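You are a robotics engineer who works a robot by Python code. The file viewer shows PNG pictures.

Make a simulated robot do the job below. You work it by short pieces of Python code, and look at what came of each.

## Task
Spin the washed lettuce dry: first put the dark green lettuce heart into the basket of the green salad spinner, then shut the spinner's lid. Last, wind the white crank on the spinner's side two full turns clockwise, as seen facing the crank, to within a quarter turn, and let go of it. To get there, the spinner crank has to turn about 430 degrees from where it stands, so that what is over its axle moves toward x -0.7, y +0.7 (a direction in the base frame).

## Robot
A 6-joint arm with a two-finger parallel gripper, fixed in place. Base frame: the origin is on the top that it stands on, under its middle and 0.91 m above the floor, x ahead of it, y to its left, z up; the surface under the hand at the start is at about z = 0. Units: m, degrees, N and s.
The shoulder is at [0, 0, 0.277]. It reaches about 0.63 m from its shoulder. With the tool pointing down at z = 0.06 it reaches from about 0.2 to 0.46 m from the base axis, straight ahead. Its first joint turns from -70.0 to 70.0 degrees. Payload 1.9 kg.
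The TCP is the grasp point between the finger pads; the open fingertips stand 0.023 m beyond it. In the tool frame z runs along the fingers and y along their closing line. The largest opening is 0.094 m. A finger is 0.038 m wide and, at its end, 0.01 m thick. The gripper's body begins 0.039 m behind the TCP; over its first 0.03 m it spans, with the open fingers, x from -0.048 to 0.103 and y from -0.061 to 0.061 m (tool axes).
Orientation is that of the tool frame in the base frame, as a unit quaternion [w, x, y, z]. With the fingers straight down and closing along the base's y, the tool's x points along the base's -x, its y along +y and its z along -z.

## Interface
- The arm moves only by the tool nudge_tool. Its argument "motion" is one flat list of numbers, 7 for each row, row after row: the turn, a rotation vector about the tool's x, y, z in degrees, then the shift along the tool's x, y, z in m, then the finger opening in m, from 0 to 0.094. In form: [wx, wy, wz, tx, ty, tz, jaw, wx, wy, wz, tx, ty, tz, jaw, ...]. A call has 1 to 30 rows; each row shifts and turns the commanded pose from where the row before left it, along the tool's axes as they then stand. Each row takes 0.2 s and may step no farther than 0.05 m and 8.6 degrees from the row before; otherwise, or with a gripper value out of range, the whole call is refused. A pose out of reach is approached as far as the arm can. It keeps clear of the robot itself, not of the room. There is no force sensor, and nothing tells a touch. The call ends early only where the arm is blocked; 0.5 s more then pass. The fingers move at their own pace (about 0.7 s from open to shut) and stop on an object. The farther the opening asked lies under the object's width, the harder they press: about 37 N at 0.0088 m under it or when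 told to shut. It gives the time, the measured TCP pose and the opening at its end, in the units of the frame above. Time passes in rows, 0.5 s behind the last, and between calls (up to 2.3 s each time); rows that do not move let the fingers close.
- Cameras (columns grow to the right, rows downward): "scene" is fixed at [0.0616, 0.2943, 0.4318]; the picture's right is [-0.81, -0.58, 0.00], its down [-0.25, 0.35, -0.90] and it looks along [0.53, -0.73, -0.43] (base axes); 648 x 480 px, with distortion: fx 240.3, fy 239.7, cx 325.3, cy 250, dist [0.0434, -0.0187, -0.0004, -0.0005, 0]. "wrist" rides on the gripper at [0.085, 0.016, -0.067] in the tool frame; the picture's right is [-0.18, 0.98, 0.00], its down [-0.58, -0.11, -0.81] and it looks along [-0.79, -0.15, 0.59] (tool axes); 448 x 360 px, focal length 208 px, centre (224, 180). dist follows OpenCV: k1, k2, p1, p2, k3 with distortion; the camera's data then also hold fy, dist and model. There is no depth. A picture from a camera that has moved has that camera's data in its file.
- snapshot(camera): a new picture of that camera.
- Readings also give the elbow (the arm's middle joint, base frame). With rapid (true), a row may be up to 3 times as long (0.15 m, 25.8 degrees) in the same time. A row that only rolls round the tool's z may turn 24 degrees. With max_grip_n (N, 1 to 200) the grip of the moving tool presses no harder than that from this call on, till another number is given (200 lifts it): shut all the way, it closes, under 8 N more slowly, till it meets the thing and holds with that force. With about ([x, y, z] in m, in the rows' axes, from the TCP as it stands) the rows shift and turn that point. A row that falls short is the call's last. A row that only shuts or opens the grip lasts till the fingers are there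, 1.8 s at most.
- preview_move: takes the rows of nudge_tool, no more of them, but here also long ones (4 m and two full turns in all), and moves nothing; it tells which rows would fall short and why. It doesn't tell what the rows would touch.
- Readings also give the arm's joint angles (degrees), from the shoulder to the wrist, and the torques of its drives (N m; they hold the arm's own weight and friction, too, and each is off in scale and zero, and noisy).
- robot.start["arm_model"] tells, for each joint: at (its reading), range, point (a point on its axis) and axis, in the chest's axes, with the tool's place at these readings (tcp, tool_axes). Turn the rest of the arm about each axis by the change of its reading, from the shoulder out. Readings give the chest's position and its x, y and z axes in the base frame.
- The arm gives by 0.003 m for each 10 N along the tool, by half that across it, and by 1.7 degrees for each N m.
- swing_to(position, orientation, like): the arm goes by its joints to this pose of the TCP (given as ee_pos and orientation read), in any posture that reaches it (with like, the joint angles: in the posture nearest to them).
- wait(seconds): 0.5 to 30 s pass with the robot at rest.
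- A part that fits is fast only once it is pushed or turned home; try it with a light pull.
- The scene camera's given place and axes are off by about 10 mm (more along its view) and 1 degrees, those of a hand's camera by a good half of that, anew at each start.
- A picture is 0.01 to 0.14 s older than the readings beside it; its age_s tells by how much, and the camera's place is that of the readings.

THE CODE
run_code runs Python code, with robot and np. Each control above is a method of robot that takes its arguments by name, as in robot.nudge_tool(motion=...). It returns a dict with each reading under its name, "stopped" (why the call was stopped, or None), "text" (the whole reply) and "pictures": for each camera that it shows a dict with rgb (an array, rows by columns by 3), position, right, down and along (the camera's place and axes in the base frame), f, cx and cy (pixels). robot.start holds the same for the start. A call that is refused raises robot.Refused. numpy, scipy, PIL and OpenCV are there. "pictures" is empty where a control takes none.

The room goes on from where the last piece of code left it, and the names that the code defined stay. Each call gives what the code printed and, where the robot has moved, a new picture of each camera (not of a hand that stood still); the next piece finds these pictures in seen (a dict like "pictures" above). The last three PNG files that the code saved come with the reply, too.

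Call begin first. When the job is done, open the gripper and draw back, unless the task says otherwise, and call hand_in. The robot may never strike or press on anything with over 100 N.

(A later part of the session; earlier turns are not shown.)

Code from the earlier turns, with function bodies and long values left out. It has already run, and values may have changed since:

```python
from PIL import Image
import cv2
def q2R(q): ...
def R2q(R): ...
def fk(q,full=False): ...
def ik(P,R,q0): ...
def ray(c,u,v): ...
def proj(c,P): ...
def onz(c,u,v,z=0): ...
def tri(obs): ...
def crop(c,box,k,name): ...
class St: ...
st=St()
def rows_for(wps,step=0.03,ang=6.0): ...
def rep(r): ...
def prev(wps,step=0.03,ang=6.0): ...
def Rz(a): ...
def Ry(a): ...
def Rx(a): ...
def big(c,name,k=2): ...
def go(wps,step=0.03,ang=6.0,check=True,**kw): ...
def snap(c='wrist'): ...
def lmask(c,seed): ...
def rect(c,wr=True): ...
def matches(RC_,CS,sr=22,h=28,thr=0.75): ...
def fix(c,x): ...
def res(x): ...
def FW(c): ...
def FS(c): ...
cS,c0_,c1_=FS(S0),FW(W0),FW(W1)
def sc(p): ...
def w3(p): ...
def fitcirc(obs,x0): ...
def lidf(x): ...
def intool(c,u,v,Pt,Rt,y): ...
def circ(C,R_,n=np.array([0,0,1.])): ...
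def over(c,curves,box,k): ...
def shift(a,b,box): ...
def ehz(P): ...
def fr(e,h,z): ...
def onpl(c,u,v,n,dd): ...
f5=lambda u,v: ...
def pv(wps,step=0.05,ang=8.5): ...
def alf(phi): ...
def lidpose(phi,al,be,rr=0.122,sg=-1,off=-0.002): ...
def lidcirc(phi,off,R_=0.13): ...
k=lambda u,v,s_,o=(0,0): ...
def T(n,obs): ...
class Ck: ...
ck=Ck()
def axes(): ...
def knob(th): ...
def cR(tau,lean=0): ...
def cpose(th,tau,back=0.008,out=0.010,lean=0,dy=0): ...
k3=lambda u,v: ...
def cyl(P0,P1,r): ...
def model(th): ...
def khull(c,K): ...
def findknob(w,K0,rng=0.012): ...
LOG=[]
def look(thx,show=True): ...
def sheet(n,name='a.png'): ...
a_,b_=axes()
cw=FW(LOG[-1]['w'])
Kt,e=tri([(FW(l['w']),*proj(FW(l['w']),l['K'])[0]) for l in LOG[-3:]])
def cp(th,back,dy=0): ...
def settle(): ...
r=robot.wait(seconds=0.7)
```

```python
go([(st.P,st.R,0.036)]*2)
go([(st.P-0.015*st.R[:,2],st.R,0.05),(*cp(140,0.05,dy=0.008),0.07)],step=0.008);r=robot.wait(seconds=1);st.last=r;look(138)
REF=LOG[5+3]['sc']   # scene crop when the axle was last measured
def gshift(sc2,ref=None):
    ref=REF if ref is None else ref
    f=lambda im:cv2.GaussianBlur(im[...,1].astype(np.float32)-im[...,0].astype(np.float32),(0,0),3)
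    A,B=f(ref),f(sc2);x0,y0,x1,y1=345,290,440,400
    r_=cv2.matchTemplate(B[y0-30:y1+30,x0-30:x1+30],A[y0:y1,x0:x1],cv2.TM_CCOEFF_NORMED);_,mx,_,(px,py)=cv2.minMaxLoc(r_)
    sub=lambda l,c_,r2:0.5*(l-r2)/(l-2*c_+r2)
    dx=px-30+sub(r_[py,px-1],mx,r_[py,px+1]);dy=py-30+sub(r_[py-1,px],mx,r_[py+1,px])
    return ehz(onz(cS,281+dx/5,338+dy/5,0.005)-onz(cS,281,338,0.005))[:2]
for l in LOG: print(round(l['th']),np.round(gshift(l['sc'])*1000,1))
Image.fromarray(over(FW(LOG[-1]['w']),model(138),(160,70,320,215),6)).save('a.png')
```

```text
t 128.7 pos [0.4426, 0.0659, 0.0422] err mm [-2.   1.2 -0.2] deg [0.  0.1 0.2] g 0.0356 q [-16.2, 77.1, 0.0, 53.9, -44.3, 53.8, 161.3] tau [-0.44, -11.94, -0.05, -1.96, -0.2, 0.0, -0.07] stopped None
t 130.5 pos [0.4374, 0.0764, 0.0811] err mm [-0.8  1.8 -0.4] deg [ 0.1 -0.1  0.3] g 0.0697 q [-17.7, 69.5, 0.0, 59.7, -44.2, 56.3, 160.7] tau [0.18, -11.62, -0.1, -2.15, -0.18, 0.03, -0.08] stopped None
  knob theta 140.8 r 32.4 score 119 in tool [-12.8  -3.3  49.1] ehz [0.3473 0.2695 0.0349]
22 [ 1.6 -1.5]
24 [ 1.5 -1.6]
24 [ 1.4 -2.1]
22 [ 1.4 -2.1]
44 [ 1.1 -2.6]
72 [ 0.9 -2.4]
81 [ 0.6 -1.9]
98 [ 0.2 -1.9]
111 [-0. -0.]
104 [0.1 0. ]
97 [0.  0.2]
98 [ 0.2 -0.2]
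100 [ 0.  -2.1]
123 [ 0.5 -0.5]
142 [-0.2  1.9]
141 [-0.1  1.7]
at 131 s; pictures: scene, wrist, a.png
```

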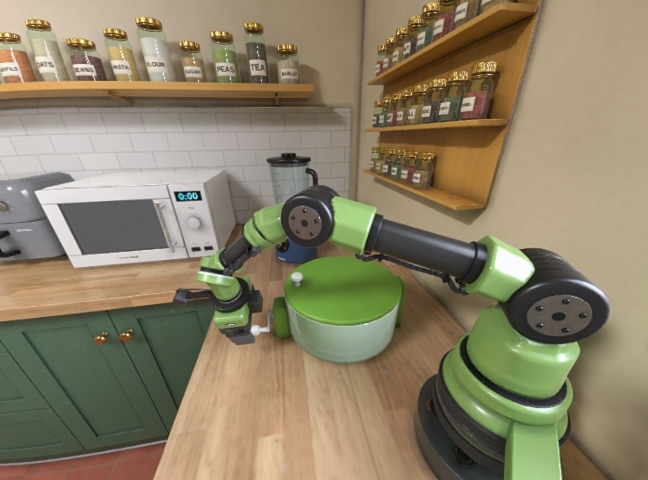

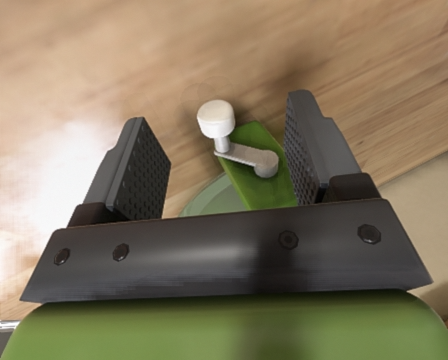

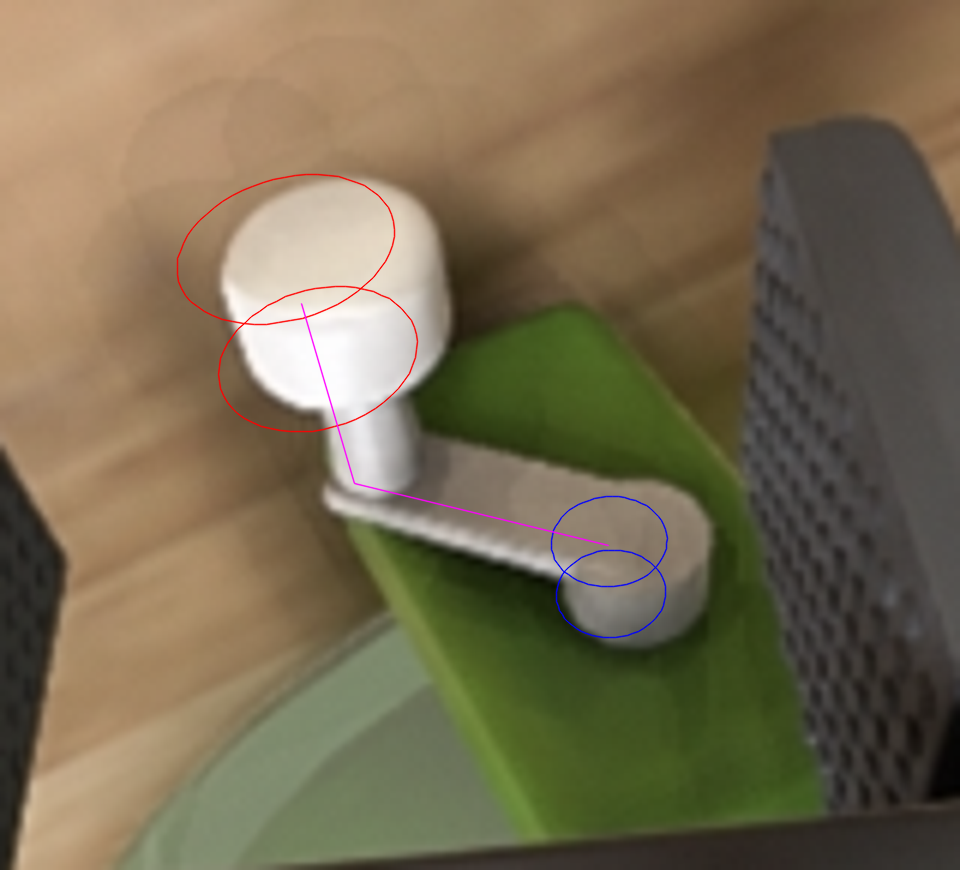

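```python
ck.A=fr(0.3455,0.293,0.060);ck.psi=4.3
RHO=0.012
def stroke(t0,t1,b0,b1,g=0.028,dy=0.002,dt=4):
    go([(*cp(t0,b0,dy=dy-np.sign(dy)*0.002),g)],step=0.005)
    n=int(np.ceil((t1-t0)/dt))
    go([(*cp(t0+(t1-t0)*i/n,b0+(b1-b0)*i/n,dy=dy),g) for i in range(1,n+1)])
    o=look(t1);print('  gearbox shift',np.round(gshift(LOG[-1]['sc'])*1000,1));return o
go([(*cp(138,0.05),0.036),(*cp(138,0.05),0.036),(*cp(138,0.03),0.036),(*cp(138,0.019),0.034)],step=0.006);look(138)
th,_,_=stroke(138,166,0.019,0.012)
if abs(th-166)<10: th,_,_=stroke(166,196,0.019,0.013)
sheet(3)
```

```text
t 133.6 pos [0.4406, 0.0694, 0.0492] err mm [-0.8  0.6 -1.4] deg [-0.1  0.1  0. ] g 0.0388 q [-16.8, 75.6, 0.0, 55.3, -44.4, 54.8, 162.3] tau [-0.77, -11.74, -0.02, -1.89, -0.18, 0.03, -0.08] stopped None
  knob theta 137.6 r 36.4 score 93 in tool [-11.8   0.5  18.2] ehz [0.3473 0.2686 0.0331]
t 134.4 pos [0.4405, 0.0695, 0.0493] err mm [-0.9  0.7 -1.3] deg [-0.1  0.1  0. ] g 0.0267 q [-16.8, 75.6, 0.0, 55.3, -44.4, 54.9, 162.3] tau [-0.39, -11.49, 0.02, -1.9, -0.13, 0.01, -0.07] stopped None
t 136.2 pos [0.4503, 0.0534, 0.0361] err mm [-3.6 -0.3 -0.7] deg [-0.  0.  0.] g 0.0278 q [-14.4, 80.2, 0.0, 48.1, -43.7, 56.3, 158.0] tau [0.5, -11.81, 0.02, -2.03, -0.33, -0.07, -0.08] stopped None
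  knob theta 162.5 r 34.3 score 60 in tool [-9.2 -0.7  9.7] ehz [0.3463 0.2827 0.0273]
  gearbox shift [0.1 4.5]
t 137.0 pos [0.4495, 0.0581, 0.0418] err mm [-1.7  0.8 -0.8] deg [-0.  0.  0.] g 0.0277 q [-15.0, 78.5, 0.0, 50.4, -44.0, 55.9, 159.0] tau [-0.69, -12.28, -0.05, -1.74, -0.25, -0.04, 0.0] stopped None
t 139.0 pos [0.4627, 0.0405, 0.0358] err mm [-3.   0.4 -2.3] deg [0.1 0.1 0. ] g 0.0278 q [-12.3, 82.7, 0.0, 41.6, -43.1, 59.7, 152.6] tau [-0.18, -12.75, -0.08, -1.96, -0.38, -0.21, -0.02] stopped None
  knob theta 193.4 r 32.5 score 62 in tool [-10.3  -0.2   8.5] ehz [0.3449 0.3005 0.0284]
  gearbox shift [-0.4  9.5]
at 139 s; pictures: scene, wrist, a.png
```

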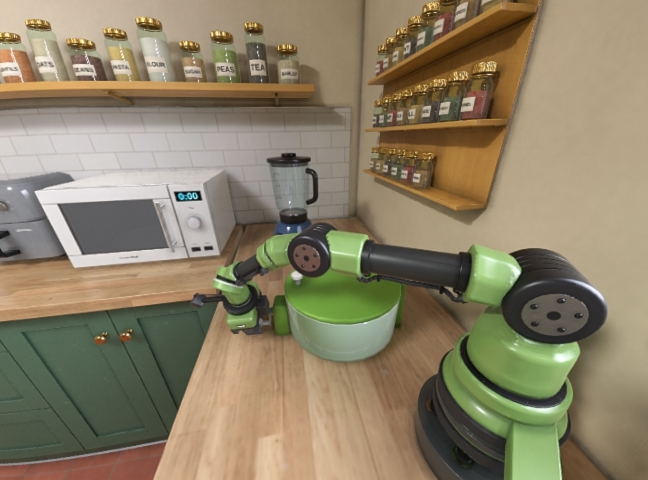

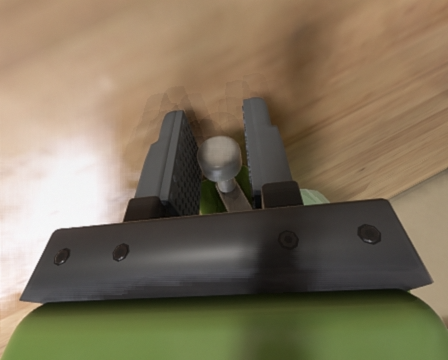

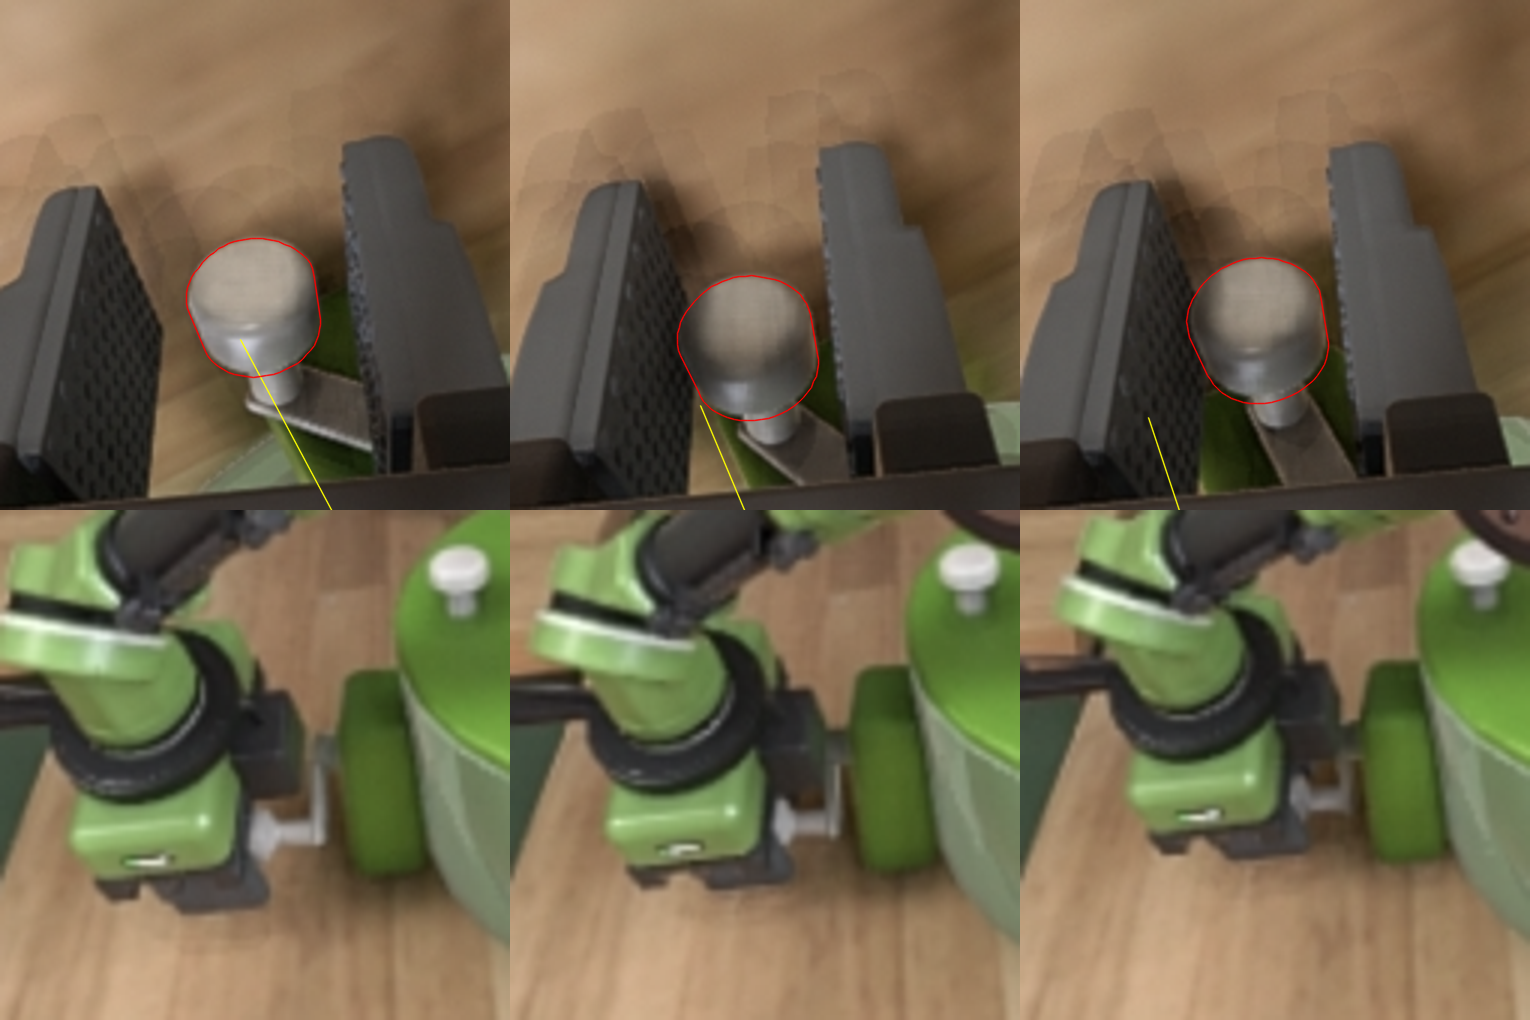

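```python
go([(st.P-0.004*st.R[:,2],st.R,0.036),(st.P-0.02*st.R[:,2],st.R,0.045)],step=0.005)
go([(*cp(185,0.065,dy=0.0),0.07)],step=0.008);r=robot.wait(seconds=1.5);st.last=r;look(185)
print(np.round(gshift(LOG[-1]['sc'])*1000,1))
Image.fromarray(over(FW(LOG[-1]['w']),model(185),(150,50,310,215),6)).save('a.png')
S3=snap('scene');crop(S3,(235,245,415,375),5,'b.png')
```

```text
t 140.4 pos [0.4596, 0.0473, 0.0554] err mm [-2.   0.9 -1.2] deg [-0.1 -0.   0. ] g 0.0446 q [-13.3, 78.4, 0.0, 46.4, -43.4, 59.5, 153.8] tau [-0.75, -12.49, -0.02, -1.93, -0.21, -0.01, -0.02] stopped None
t 141.9 pos [0.4482, 0.0628, 0.0834] err mm [-1.3 -0.3 -0.8] deg [-0.1 -0.   0. ] g 0.0698 q [-15.8, 71.2, 0.0, 54.7, -43.8, 59.5, 156.9] tau [-0.46, -12.24, -0.15, -1.79, -0.2, -0.07, -0.02] stopped None
  knob theta 191.0 r 33.2 score 122 in tool [-10.8   5.2  63. ] ehz [0.345  0.2993 0.0274]
[-0.6  9.1]
at 143 s; pictures: scene, wrist, a.png, b.png
```

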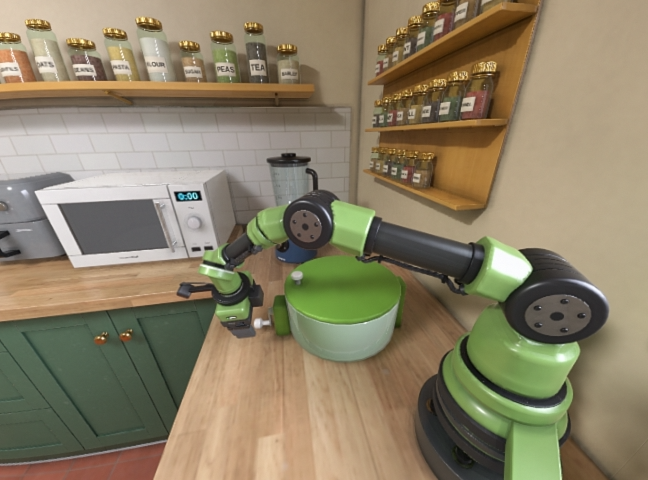

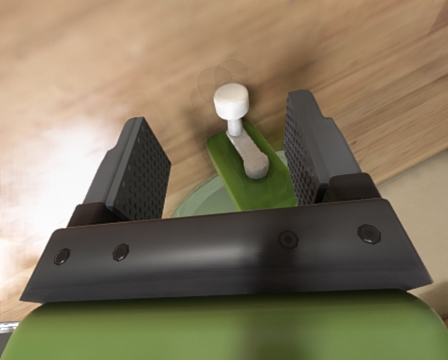

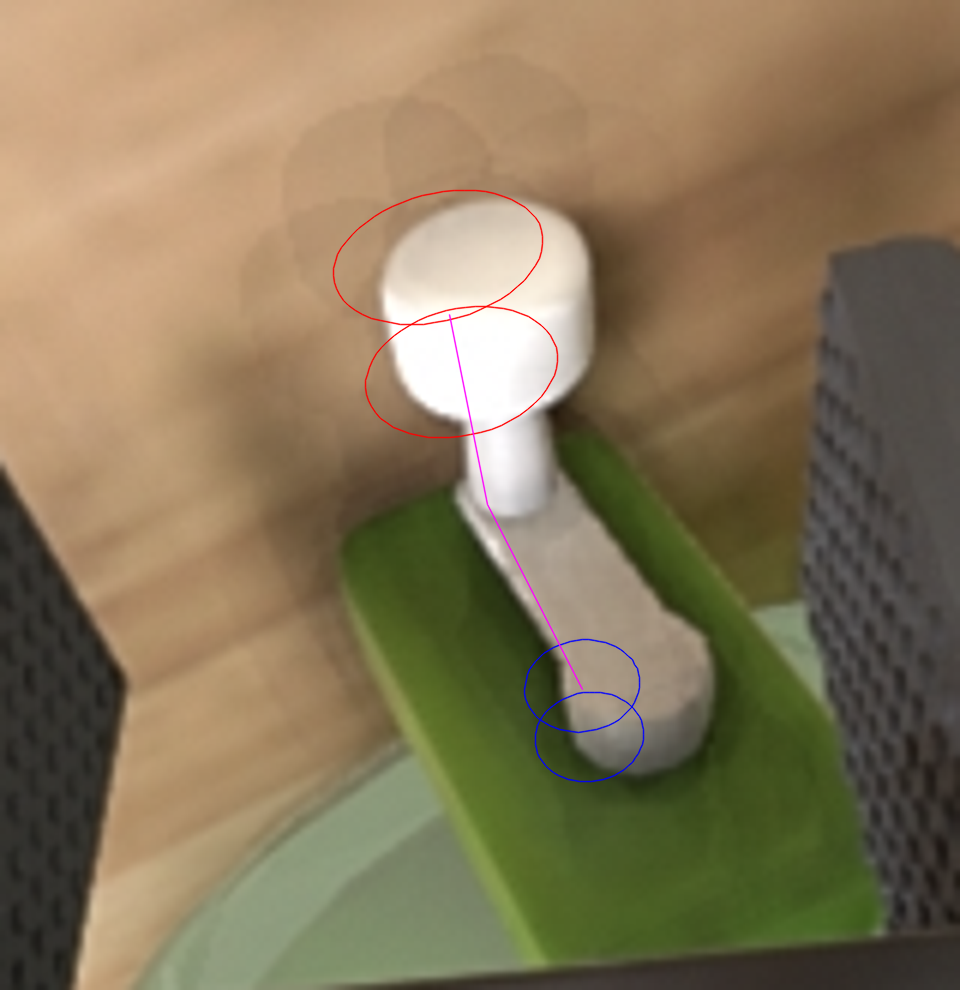

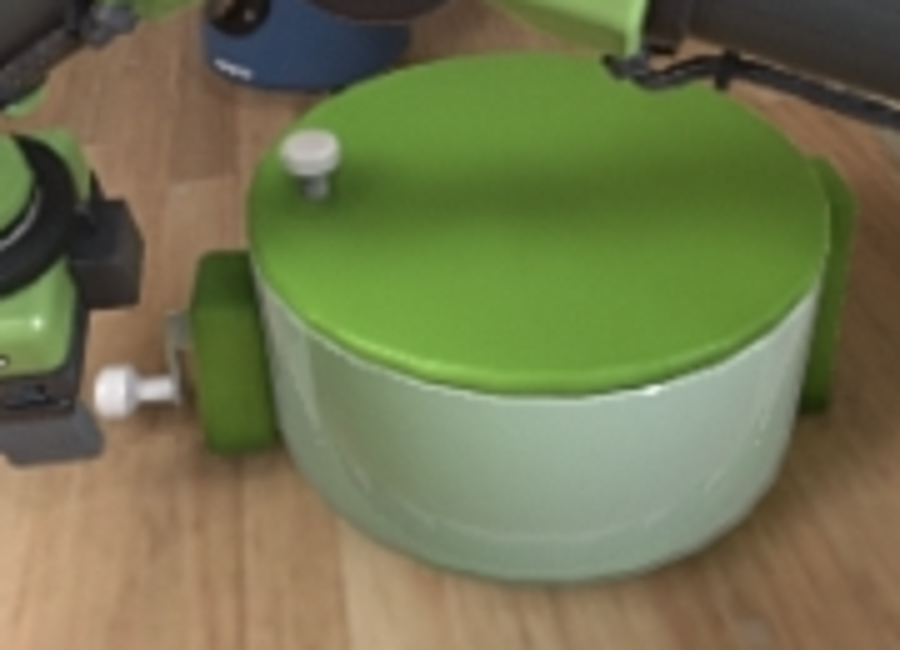

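```python
def hubfit(w,hub,nb):
    cw=FW(w);a_,b_=axes();o,d=ray(cw,*hub);Hb=o+d*(0.060-o[2])/d[2]
    N=onpl(cw,*nb,a_,Hb@a_);A=Hb+0.030*a_
    th=np.degrees(np.arctan2(-(N-Hb)@b_,(N-Hb)[2]))%360
    print('axle',ehz(A),'r',round(np.linalg.norm(N-Hb),4),'theta',round(th,1));return A,th
ck.psi=6.0
A,th=hubfit(LOG[-1]['w'],k(646,678,6,(150,50)),k(510,490,6,(150,50)))
ck.A=fr(0.3445,ehz(A)[1],0.060);G0=gshift(LOG[-1]['sc']);A0=ck.A.copy()
def track():
    g=gshift(LOG[-1]['sc'])-G0;ck.A=A0+fr(g[0],g[1]*1.15,0);ck.psi=6.0+np.degrees(g[1]/0.3)
    a,b=axes();d=LOG[-1]['K']-ck.A;t=np.degrees(np.arctan2(-d@b,d[2]));t=LOG[-1]['th']+(t-LOG[-1]['th']+180)%360-180
    print('  tracked: shift',np.round(g*1000,1),'theta',round(t,1));return t
go([(*cp(th,0.06),0.036)]*2+[(*cp(th,0.03),0.036),(*cp(th,0.019),0.034)],step=0.006);look(th)
stroke(th,th+18,0.019,0.0145,dt=1.5);t=track()
stroke(t,t+20,0.0175,0.0125,dt=1.5);t=track()
sheet(3)
```

```text
axle [0.3402 0.3022 0.06  ] r 0.0396 theta 179.1
t 146.2 pos [0.4619, 0.0445, 0.0399] err mm [-0.8  0.6 -1.6] deg [ 0.1 -0.1  0.3] g 0.0325 q [-12.8, 82.3, 0.0, 41.6, -43.3, 60.6, 154.0] tau [-0.25, -11.51, -0.11, -2.22, -0.15, -0.01, -0.08] stopped None
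  knob theta 179.1 r 34.3 score 79 in tool [-12.    1.9  16.6] ehz [0.3446 0.3016 0.0258]
t 146.6 pos [0.4619, 0.0445, 0.0397] err mm [-0.8  0.6 -1.8] deg [ 0.1 -0.1  0.3] g 0.0284 q [-12.8, 82.3, 0.0, 41.5, -43.2, 60.6, 154.0] tau [-0.19, -11.78, -0.06, -2.12, -0.23, -0.09, -0.04] stopped None
t 149.4 pos [0.4713, 0.0327, 0.0396] err mm [-0.3  0.3 -0.1] deg [ 0.2 -0.2  0.1] g 0.0285 q [-11.1, 85.2, 0.0, 34.9, -42.9, 63.9, 149.3] tau [0.41, -11.89, -0.02, -2.4, -0.37, -0.04, -0.11] stopped None
  knob theta 195.4 r 34.7 score 61 in tool [-12.   -2.6  13.6] ehz [0.3435 0.3113 0.0266]
  gearbox shift [-0.3  9.4]
  tracked: shift [0.3 0.3] theta 194.9
t 150.2 pos [0.4689, 0.0341, 0.0405] err mm [-0.6 -1.7 -0.8] deg [ 0.1 -0.1  0.2] g 0.0284 q [-11.6, 84.2, 0.0, 36.7, -43.0, 63.3, 150.3] tau [-0.11, -12.51, 0.04, -1.99, -0.18, -0.15, -0.01] stopped None
t 153.5 pos [0.4777, 0.0241, 0.0405] err mm [-1.   0.  -2.1] deg [ 0.1 -0.1  0.2] g 0.0285 q [-9.9, 89.1, 0.0, 25.1, -43.2, 69.9, 143.2] tau [0.22, -11.81, -0.04, -2.54, -0.33, -0.1, -0.1] stopped None
  knob theta 214.0 r 34.5 score 55 in tool [-11.4  -1.4   9.9] ehz [0.3428 0.3217 0.0314]
  gearbox shift [ 0.2 10.1]
  tracked: shift [0.9 0.9] theta 213.0
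at 153 s; pictures: scene, wrist, a.png
```

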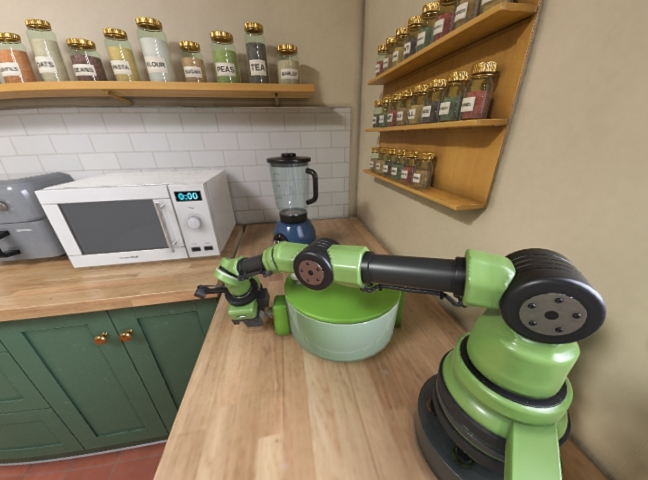

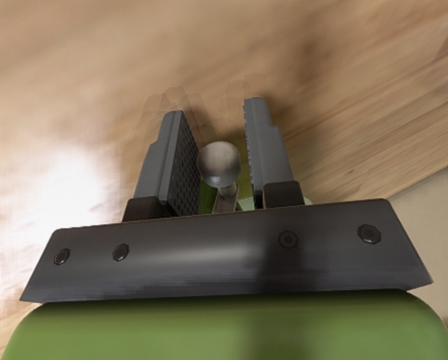

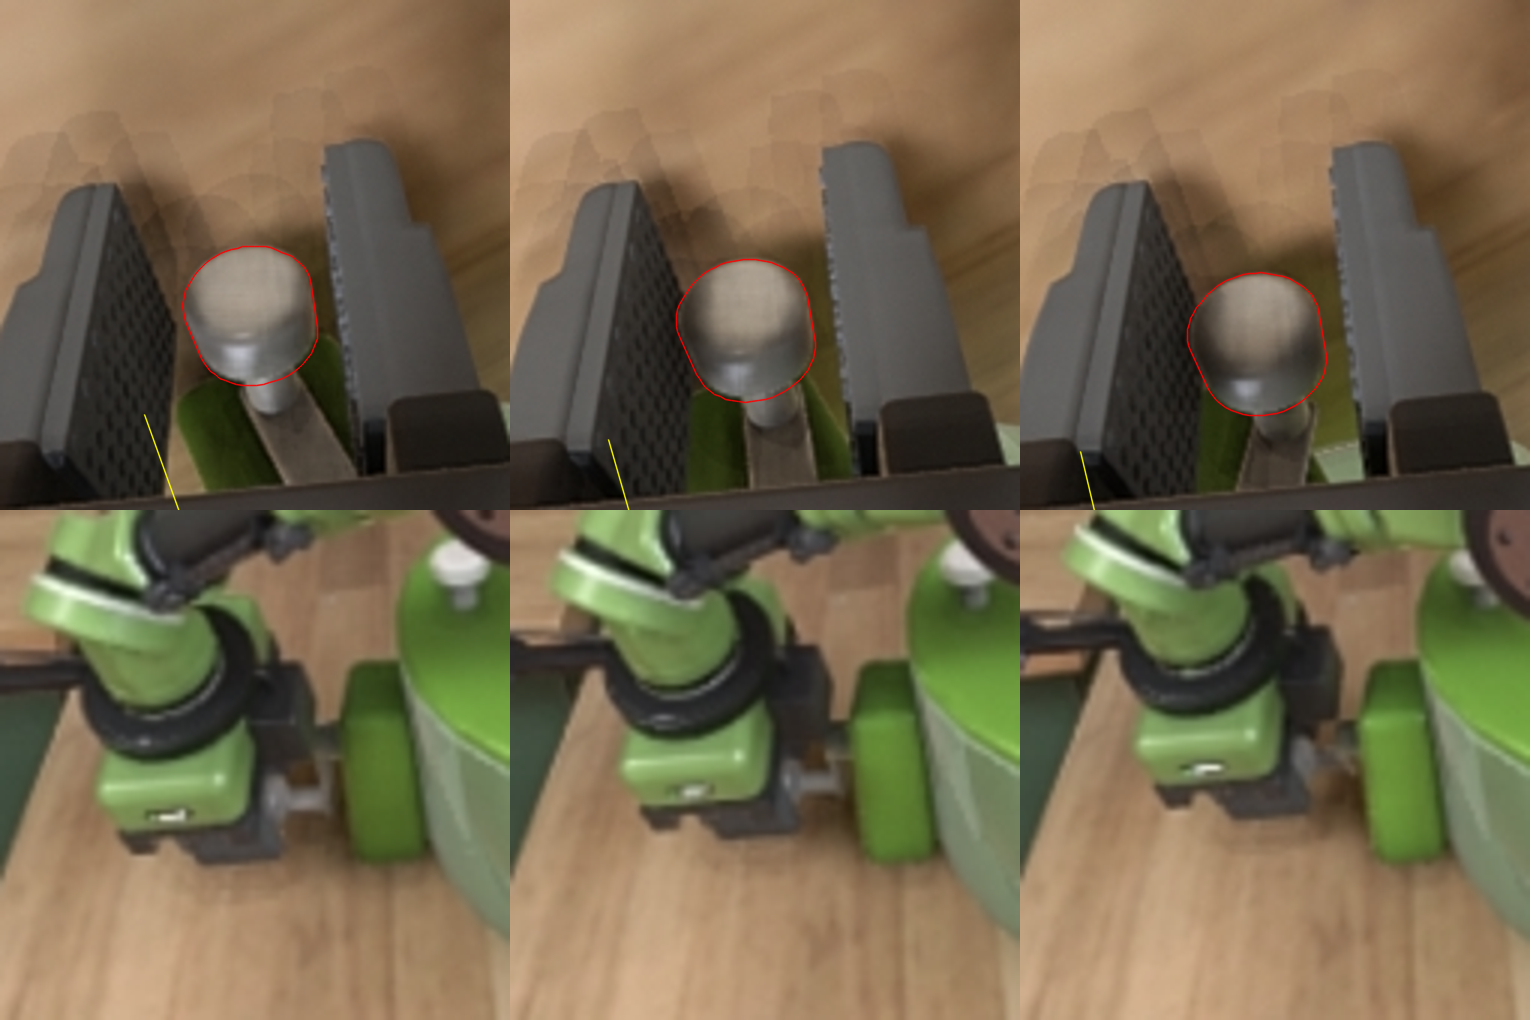

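```python
ck.tau=32
def cp(th,back,dy=0): return cpose(th,ck.tau,back=back,out=0.011,lean=2,dy=dy)
q=st.q
for t_ in (213,240,270,300,330,360,390):
    q,e=ik(*cp(t_,0.005),q);print(t_,np.round(q),round(e,1))
go([(*cp(t,0.016),0.031)],step=0.005,ang=2)
stroke(t,t+22,0.015,0.013,dt=1.5);t=track()
stroke(t,t+18,0.004,0.008,dt=1.3);t=track()
stroke(t,t+18,0.002,0.0065,dt=1.3);t=track()
sheet(3)
```

```text
213 [-13.  86.   0.  40. -56.  57. 165.] 0.0
240 [-11.  85.   0.  37. -55.  59. 161.] 0.0
270 [-11.  82.   0.  38. -54.  61. 158.] 0.0
300 [-11.  78.   0.  43. -55.  60. 159.] 0.0
330 [-13.  74.   0.  49. -55.  60. 162.] 0.0
360 [-15.  71.   0.  55. -56.  58. 167.] 0.0
390 [-17.  70.   0.  59. -57.  57. 172.] 0.0
t 155.0 pos [0.4743, 0.0289, 0.043] err mm [-0.3  0.5 -0.5] deg [0.4 0.2 0.3] g 0.0311 q [-13.3, 82.4, 0.0, 44.4, -55.8, 56.2, 166.5] tau [-0.61, -11.38, -0.07, -1.99, -0.36, -0.09, 0.01] stopped None
t 156.4 pos [0.4743, 0.0263, 0.0417] err mm [-0.6 -1.7 -0.9] deg [0.1 0.1 0.2] g 0.0273 q [-13.2, 82.4, 0.0, 44.8, -56.2, 55.7, 167.1] tau [-0.05, -11.97, 0.0, -2.1, -0.25, -0.04, -0.07] stopped None
t 159.6 pos [0.4811, 0.0185, 0.05] err mm [-1.6  0.3 -1.4] deg [0.2 0.1 0.1] g 0.0282 q [-11.8, 82.6, 0.0, 41.6, -55.0, 57.6, 162.8] tau [0.55, -12.61, 0.05, -2.44, -0.37, -0.03, -0.1] stopped None
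  knob theta 233.8 r 33.6 score 71 in tool [-10.1  -1.6  10.9] ehz [0.3424 0.3302 0.0402]
  gearbox shift [-0.  10.6]
  tracked: shift [0.6 1.5] theta 233.1
t 160.7 pos [0.4829, 0.0144, 0.042] err mm [-1.2 -1.   0.2] deg [0.1 0.2 0.3] g 0.0281 q [-11.4, 85.1, 0.0, 38.2, -54.7, 58.3, 161.4] tau [0.13, -11.5, -0.07, -2.34, -0.33, -0.17, 0.01] stopped None
t 163.8 pos [0.4856, 0.013, 0.0547] err mm [-1.6  1.2 -1.3] deg [0.1 0.1 0.4] g 0.0281 q [-10.9, 83.2, 0.0, 38.8, -54.3, 59.0, 159.8] tau [-0.43, -13.06, 0.04, -2.17, -0.35, -0.09, -0.06] stopped None
  knob theta 252.9 r 34.1 score 58 in tool [-10.6   0.3   6.1] ehz [0.3415 0.3363 0.05  ]
  gearbox shift [ 0.1 11.6]
  tracked: shift [0.7 2.4] theta 252.4
t 164.8 pos [0.4873, 0.0092, 0.0491] err mm [-1.6 -0.4 -1.5] deg [ 0.2  0.1 -0.1] g 0.0281 q [-10.6, 84.9, 0.0, 36.2, -54.1, 60.0, 158.8] tau [-0.64, -11.6, -0.07, -2.4, -0.33, -0.07, -0.07] stopped None
t 168.0 pos [0.4898, 0.0093, 0.0652] err mm [ 0.1  0.4 -1.3] deg [ 0.2  0.1 -0.2] g 0.0284 q [-10.6, 82.6, 0.0, 37.0, -53.8, 61.5, 157.2] tau [0.65, -13.71, 0.08, -2.26, -0.51, -0.18, -0.03] stopped None
  knob theta 269.6 r 35.0 score 54 in tool [-11.4  -1.7   5.7] ehz [0.3413 0.3397 0.0598]
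  gearbox shift [-0.2 12.6]
  tracked: shift [0.5 3.4] theta 269.6
at 168 s; pictures: scene, wrist, a.png
```

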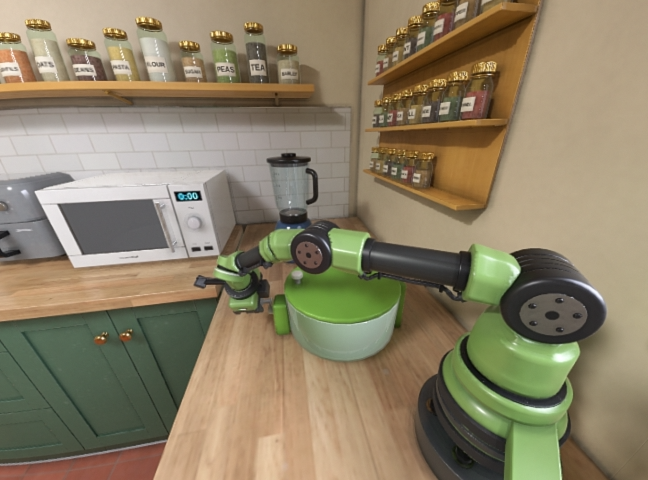

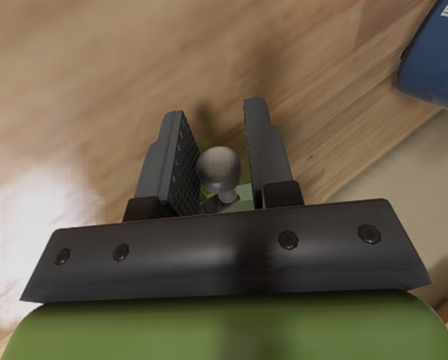

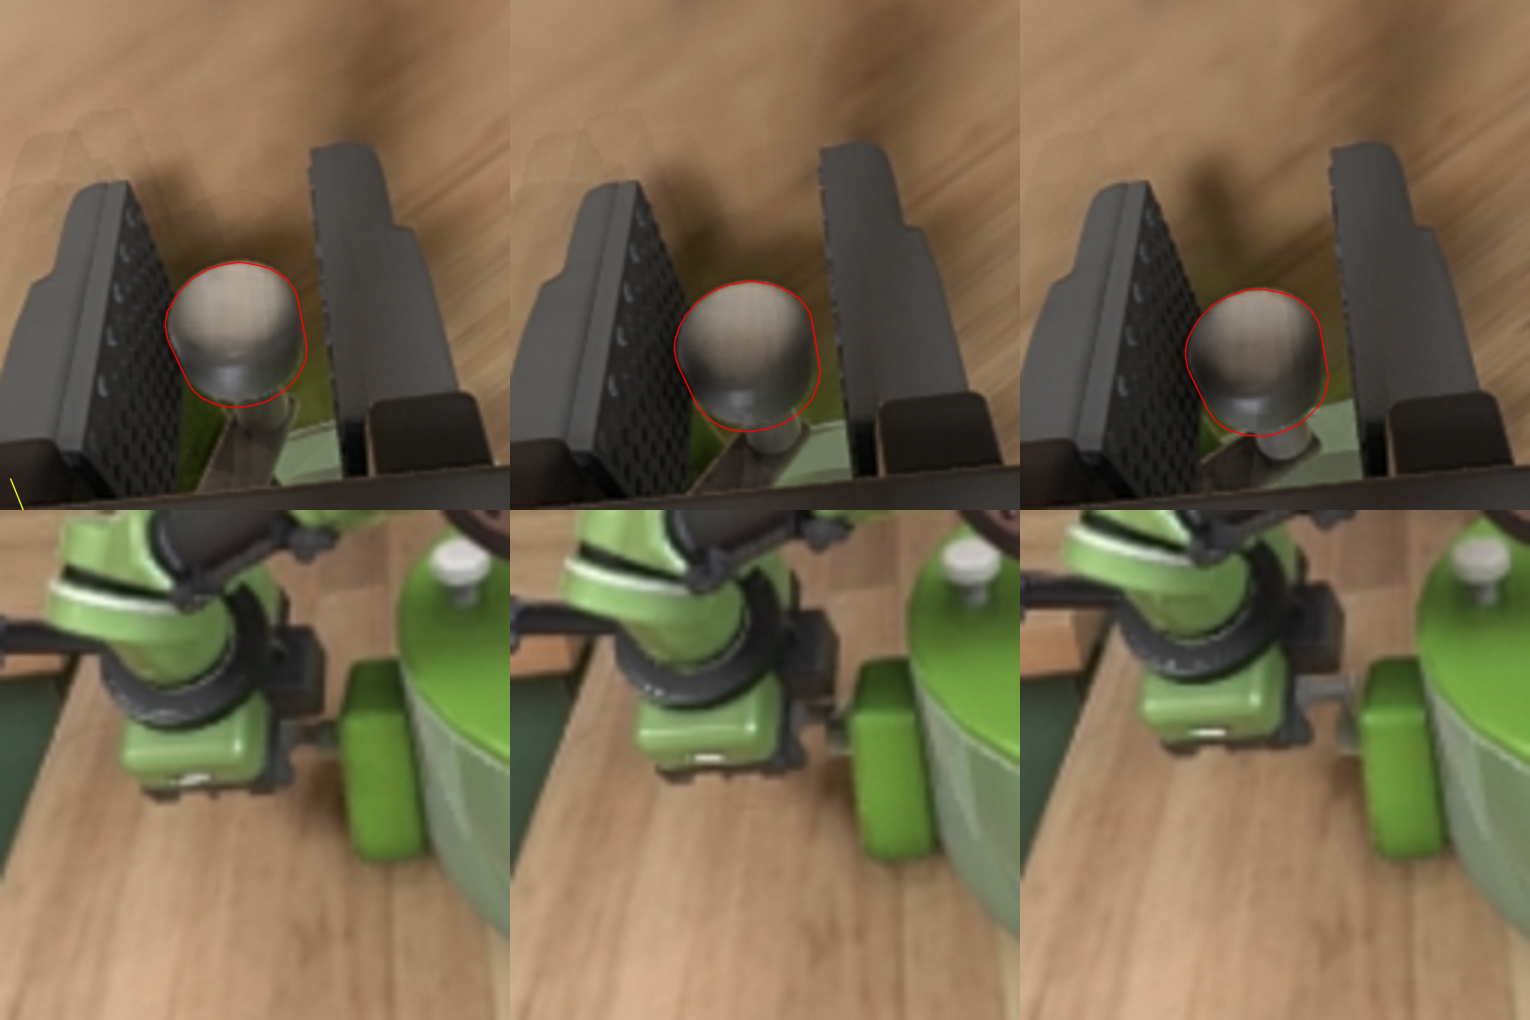

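```python
ck.r=0.035
go([(*cp(t,0.005),0.031)]*2+[(*cp(t,0.0),0.031)],step=0.004)
go([(st.P,st.R,0.0)],max_grip_n=2);r=robot.wait(seconds=0.7);rep(r)
def gstroke(t0,t1,b0,b1,dy=0.0,dt=1.4):
    n=int(np.ceil((t1-t0)/dt))
    go([(*cp(t0+(t1-t0)*i/n,b0+(b1-b0)*i/n,dy=dy),0.0) for i in range(1,n+1)])
    look(t1);print('  gearbox',np.round((gshift(LOG[-1]['sc'])-G0)*1000,1))
gstroke(270,292,0.0,0.0046)
gstroke(292,314,0.0046,0.0092)
gstroke(314,334,0.0092,0.0134);t=track()
sheet(3)
```

```text
t 169.3 pos [0.4905, 0.0065, 0.0602] err mm [-0.3 -0.2  0.8] deg [ 0.2  0.1 -0. ] g 0.0318 q [-10.3, 83.9, 0.0, 35.9, -53.8, 61.2, 157.3] tau [-0.06, -11.64, -0.06, -2.38, -0.29, -0.1, -0.06] stopped None
t 170.3 pos [0.4906, 0.0064, 0.0601] err mm [-0.2 -0.3  0.7] deg [ 0.2  0.1 -0. ] g 0.0236 q [-10.3, 83.9, 0.0, 35.8, -53.8, 61.2, 157.3] tau [-0.27, -12.1, 0.0, -2.26, -0.29, -0.08, -0.04] stopped None
t 171.0 pos [0.4906, 0.0064, 0.0601] err mm [-0.2 -0.3  0.7] deg [ 0.2  0.1 -0. ] g 0.0236 q [-10.3, 83.9, 0.0, 35.8, -53.8, 61.2, 157.2] tau [-0.19, -12.13, -0.02, -2.18, -0.3, -0.09, -0.03] stopped None
t 174.6 pos [0.4886, 0.0113, 0.0743] err mm [ 0.7  0.6 -2.4] deg [ 0.2  0.1 -0. ] g 0.0237 q [-10.8, 80.5, 0.0, 39.2, -53.9, 61.6, 157.6] tau [-0.37, -14.01, -0.03, -3.3, -0.48, -0.49, -0.13] stopped None
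  knob theta 292.5 r 33.0 score 43 in tool [-12.   -0.7   2. ] ehz [0.3414 0.3364 0.0726]
  gearbox [0.8 3.5]
t 178.1 pos [0.4828, 0.0183, 0.0902] err mm [ 0.8 -0.1 -1.6] deg [ 0.  -0.2  0. ] g 0.024 q [-11.9, 75.9, 0.0, 45.4, -54.6, 60.6, 160.3] tau [-1.3, -14.12, -0.02, -2.45, -0.33, -0.18, -0.05] stopped None
  knob theta 318.2 r 36.3 score 47 in tool [-11.8   0.9   4.7] ehz [0.3422 0.3301 0.0871]
  gearbox [0.7 4.4]
t 181.4 pos [0.4752, 0.0282, 0.1004] err mm [ 0.6  0.2 -2.1] deg [0.2 0.1 0.1] g 0.024 q [-13.2, 72.6, 0.0, 50.1, -55.0, 60.2, 162.5] tau [-1.06, -15.48, -0.13, -2.76, -0.56, -0.1, -0.1] stopped None
  knob theta 334.0 r 35.0 score 58 in tool [-11.7   1.   11.5] ehz [0.3432 0.3214 0.0915]
  gearbox [0.9 4.4]
  tracked: shift [0.9 4.4] theta 335.5
at 182 s; pictures: scene, wrist, a.png
```

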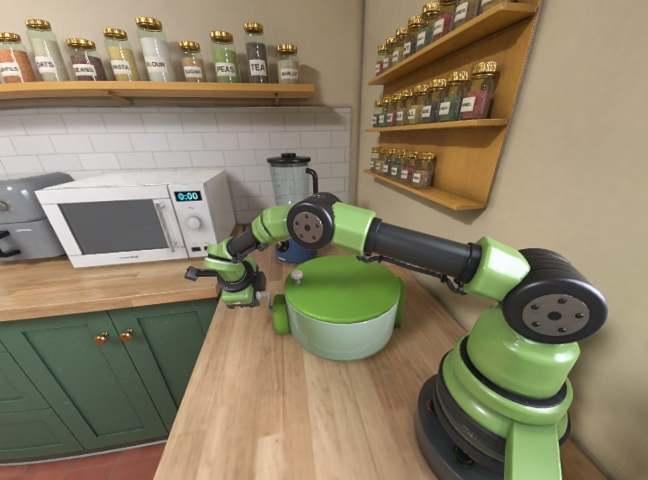

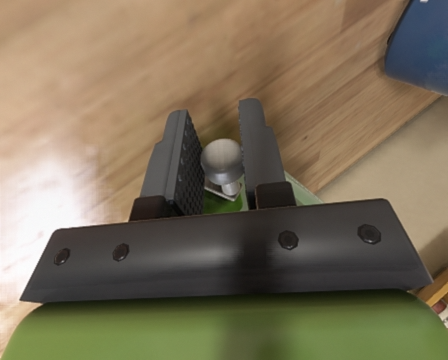

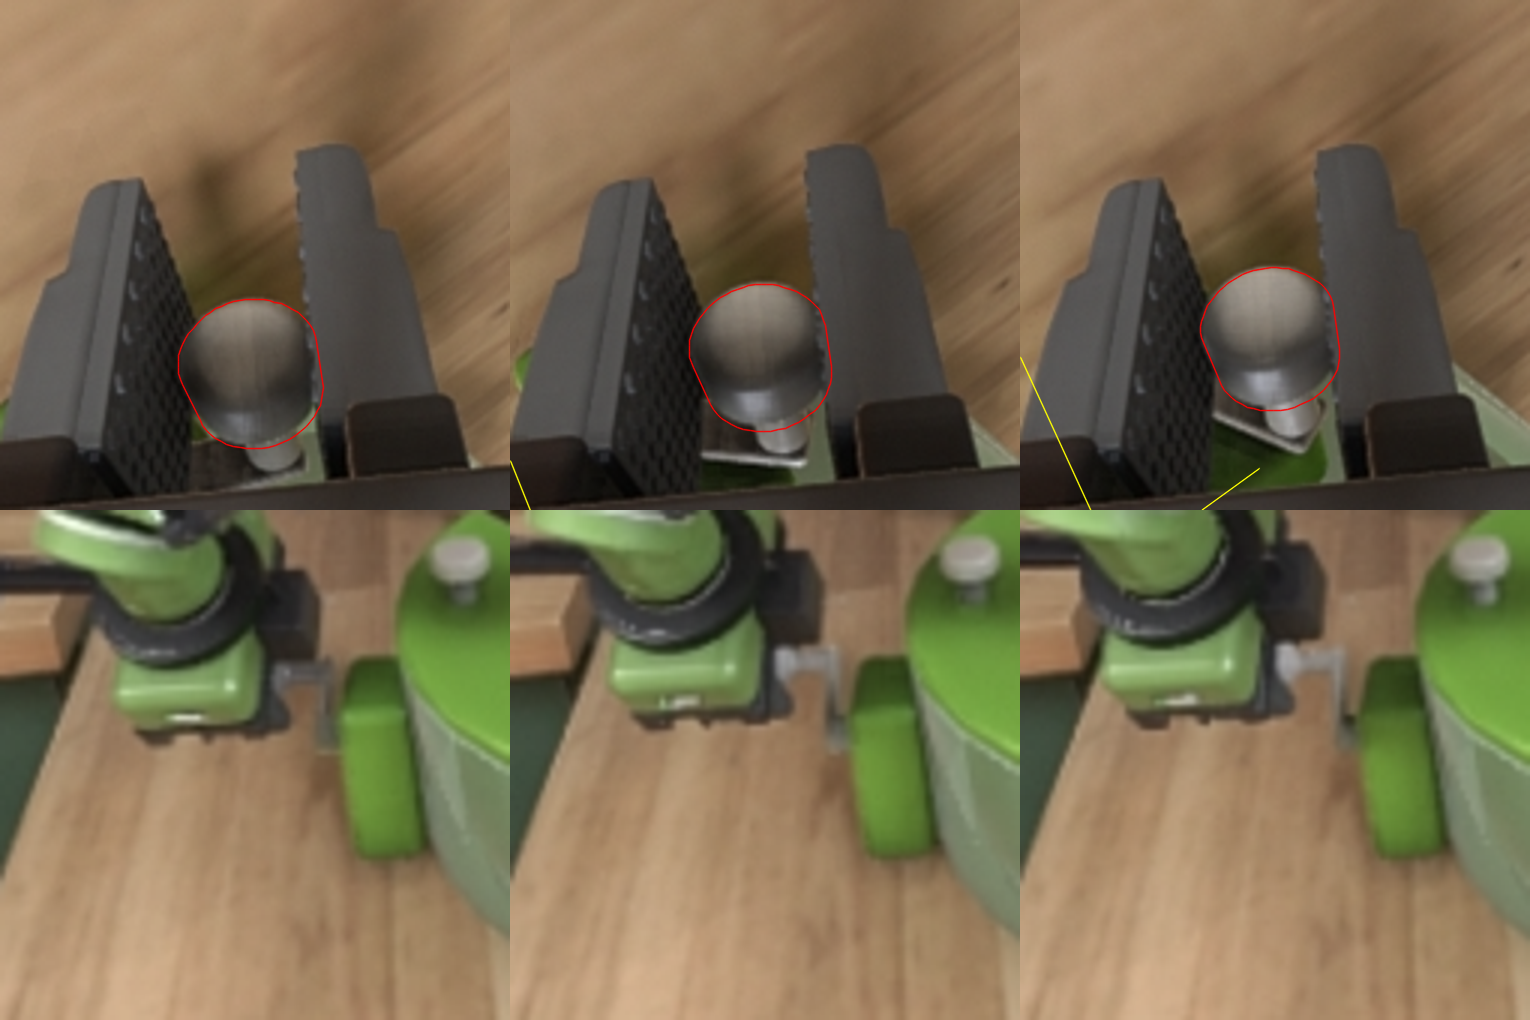

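```python
go([(st.P,st.R,0.031)]*2)
ck.tau=24
go([(*cp(t,0.002),0.031)],step=0.004,ang=2)
stroke(t,t+30,0.001,0.0085,dy=-0.002,dt=1.5);t=track()
stroke(t,t+30,0.004,0.0105,dy=-0.002,dt=1.5);t=track()
stroke(t,t+25,0.010,0.010,dy=-0.002,dt=1.5);t=track()
sheet(3)
```

```text
t 183.0 pos [0.4755, 0.0288, 0.1015] err mm [ 0.9  0.8 -1. ] deg [0.  0.1 0.1] g 0.0306 q [-13.4, 72.3, 0.0, 50.2, -55.2, 60.8, 162.2] tau [-0.28, -11.77, -0.02, -2.13, -0.3, -0.07, -0.05] stopped None
t 184.7 pos [0.4795, 0.0243, 0.0922] err mm [ 0.8  1.3 -1.1] deg [ 0.2 -0.   0.1] g 0.0306 q [-10.2, 76.9, 0.0, 39.1, -44.5, 66.8, 147.2] tau [0.24, -11.62, 0.07, -2.44, -0.25, -0.06, -0.08] stopped None
t 185.5 pos [0.4784, 0.0223, 0.0898] err mm [-0.5 -0.3 -2.6] deg [ 0.2 -0.   0.1] g 0.0268 q [-10.2, 77.1, 0.0, 38.9, -44.5, 66.7, 147.3] tau [-0.17, -11.82, -0.08, -2.22, -0.24, -0.13, -0.03] stopped None
t 189.8 pos [0.4666, 0.0409, 0.1009] err mm [ 1.5  0.2 -0.5] deg [ 0.3 -0.2  0. ] g 0.0276 q [-12.8, 71.8, 0.0, 48.5, -44.9, 63.2, 153.2] tau [-0.92, -12.53, -0.16, -1.95, -0.19, -0.17, 0.0] stopped None
  knob theta 366.8 r 36.8 score 52 in tool [-12.5   1.4   5.7] ehz [0.3459 0.3029 0.0966]
  gearbox shift [ 0.5 12.4]
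  tracked: shift [1.1 3.2] theta 364.8
t 190.4 pos [0.4672, 0.0397, 0.097] err mm [ 0.5  1.3 -1.2] deg [ 0.3 -0.1 -0.2] g 0.0275 q [-12.6, 72.5, 0.0, 47.8, -44.9, 63.3, 153.0] tau [0.19, -11.56, -0.02, -2.27, -0.2, -0.18, -0.08] stopped None
t 194.8 pos [0.4541, 0.0573, 0.0969] err mm [ 0.6  1.9 -0.3] deg [ 0.2 -0.  -0.1] g 0.0276 q [-15.2, 70.1, 0.0, 53.6, -45.5, 60.8, 158.2] tau [-0.12, -11.89, 0.01, -1.81, -0.17, -0.13, -0.02] stopped None
  knob theta 394.2 r 36.0 score 53 in tool [-12.7   3.3   9.7] ehz [0.3479 0.2858 0.0898]
  gearbox shift [ 0.2 11.3]
  tracked: shift [0.8 2.1] theta 392.5
t 195.4 pos [0.4556, 0.0574, 0.097] err mm [ 1.4  3.8 -1.3] deg [0.2 0.1 0.3] g 0.0275 q [-15.0, 69.9, 0.0, 53.9, -45.4, 60.5, 157.7] tau [0.27, -12.26, 0.03, -1.9, -0.16, -0.15, -0.08] stopped None
t 199.0 pos [0.4476, 0.065, 0.0843] err mm [ 1.2  1.6 -2.5] deg [0.2 0.1 0.4] g 0.0276 q [-16.5, 70.3, 0.0, 57.0, -45.9, 57.6, 162.2] tau [-0.41, -10.79, 0.02, -2.1, -0.19, -0.13, 0.0] stopped None
  knob theta 417.5 r 37.4 score 53 in tool [-13.1   2.1   6. ] ehz [0.3488 0.2733 0.0801]
  gearbox shift [-0.1 11.6]
  tracked: shift [0.5 2.5] theta 417.9
at 199 s; pictures: scene, wrist, a.png
```

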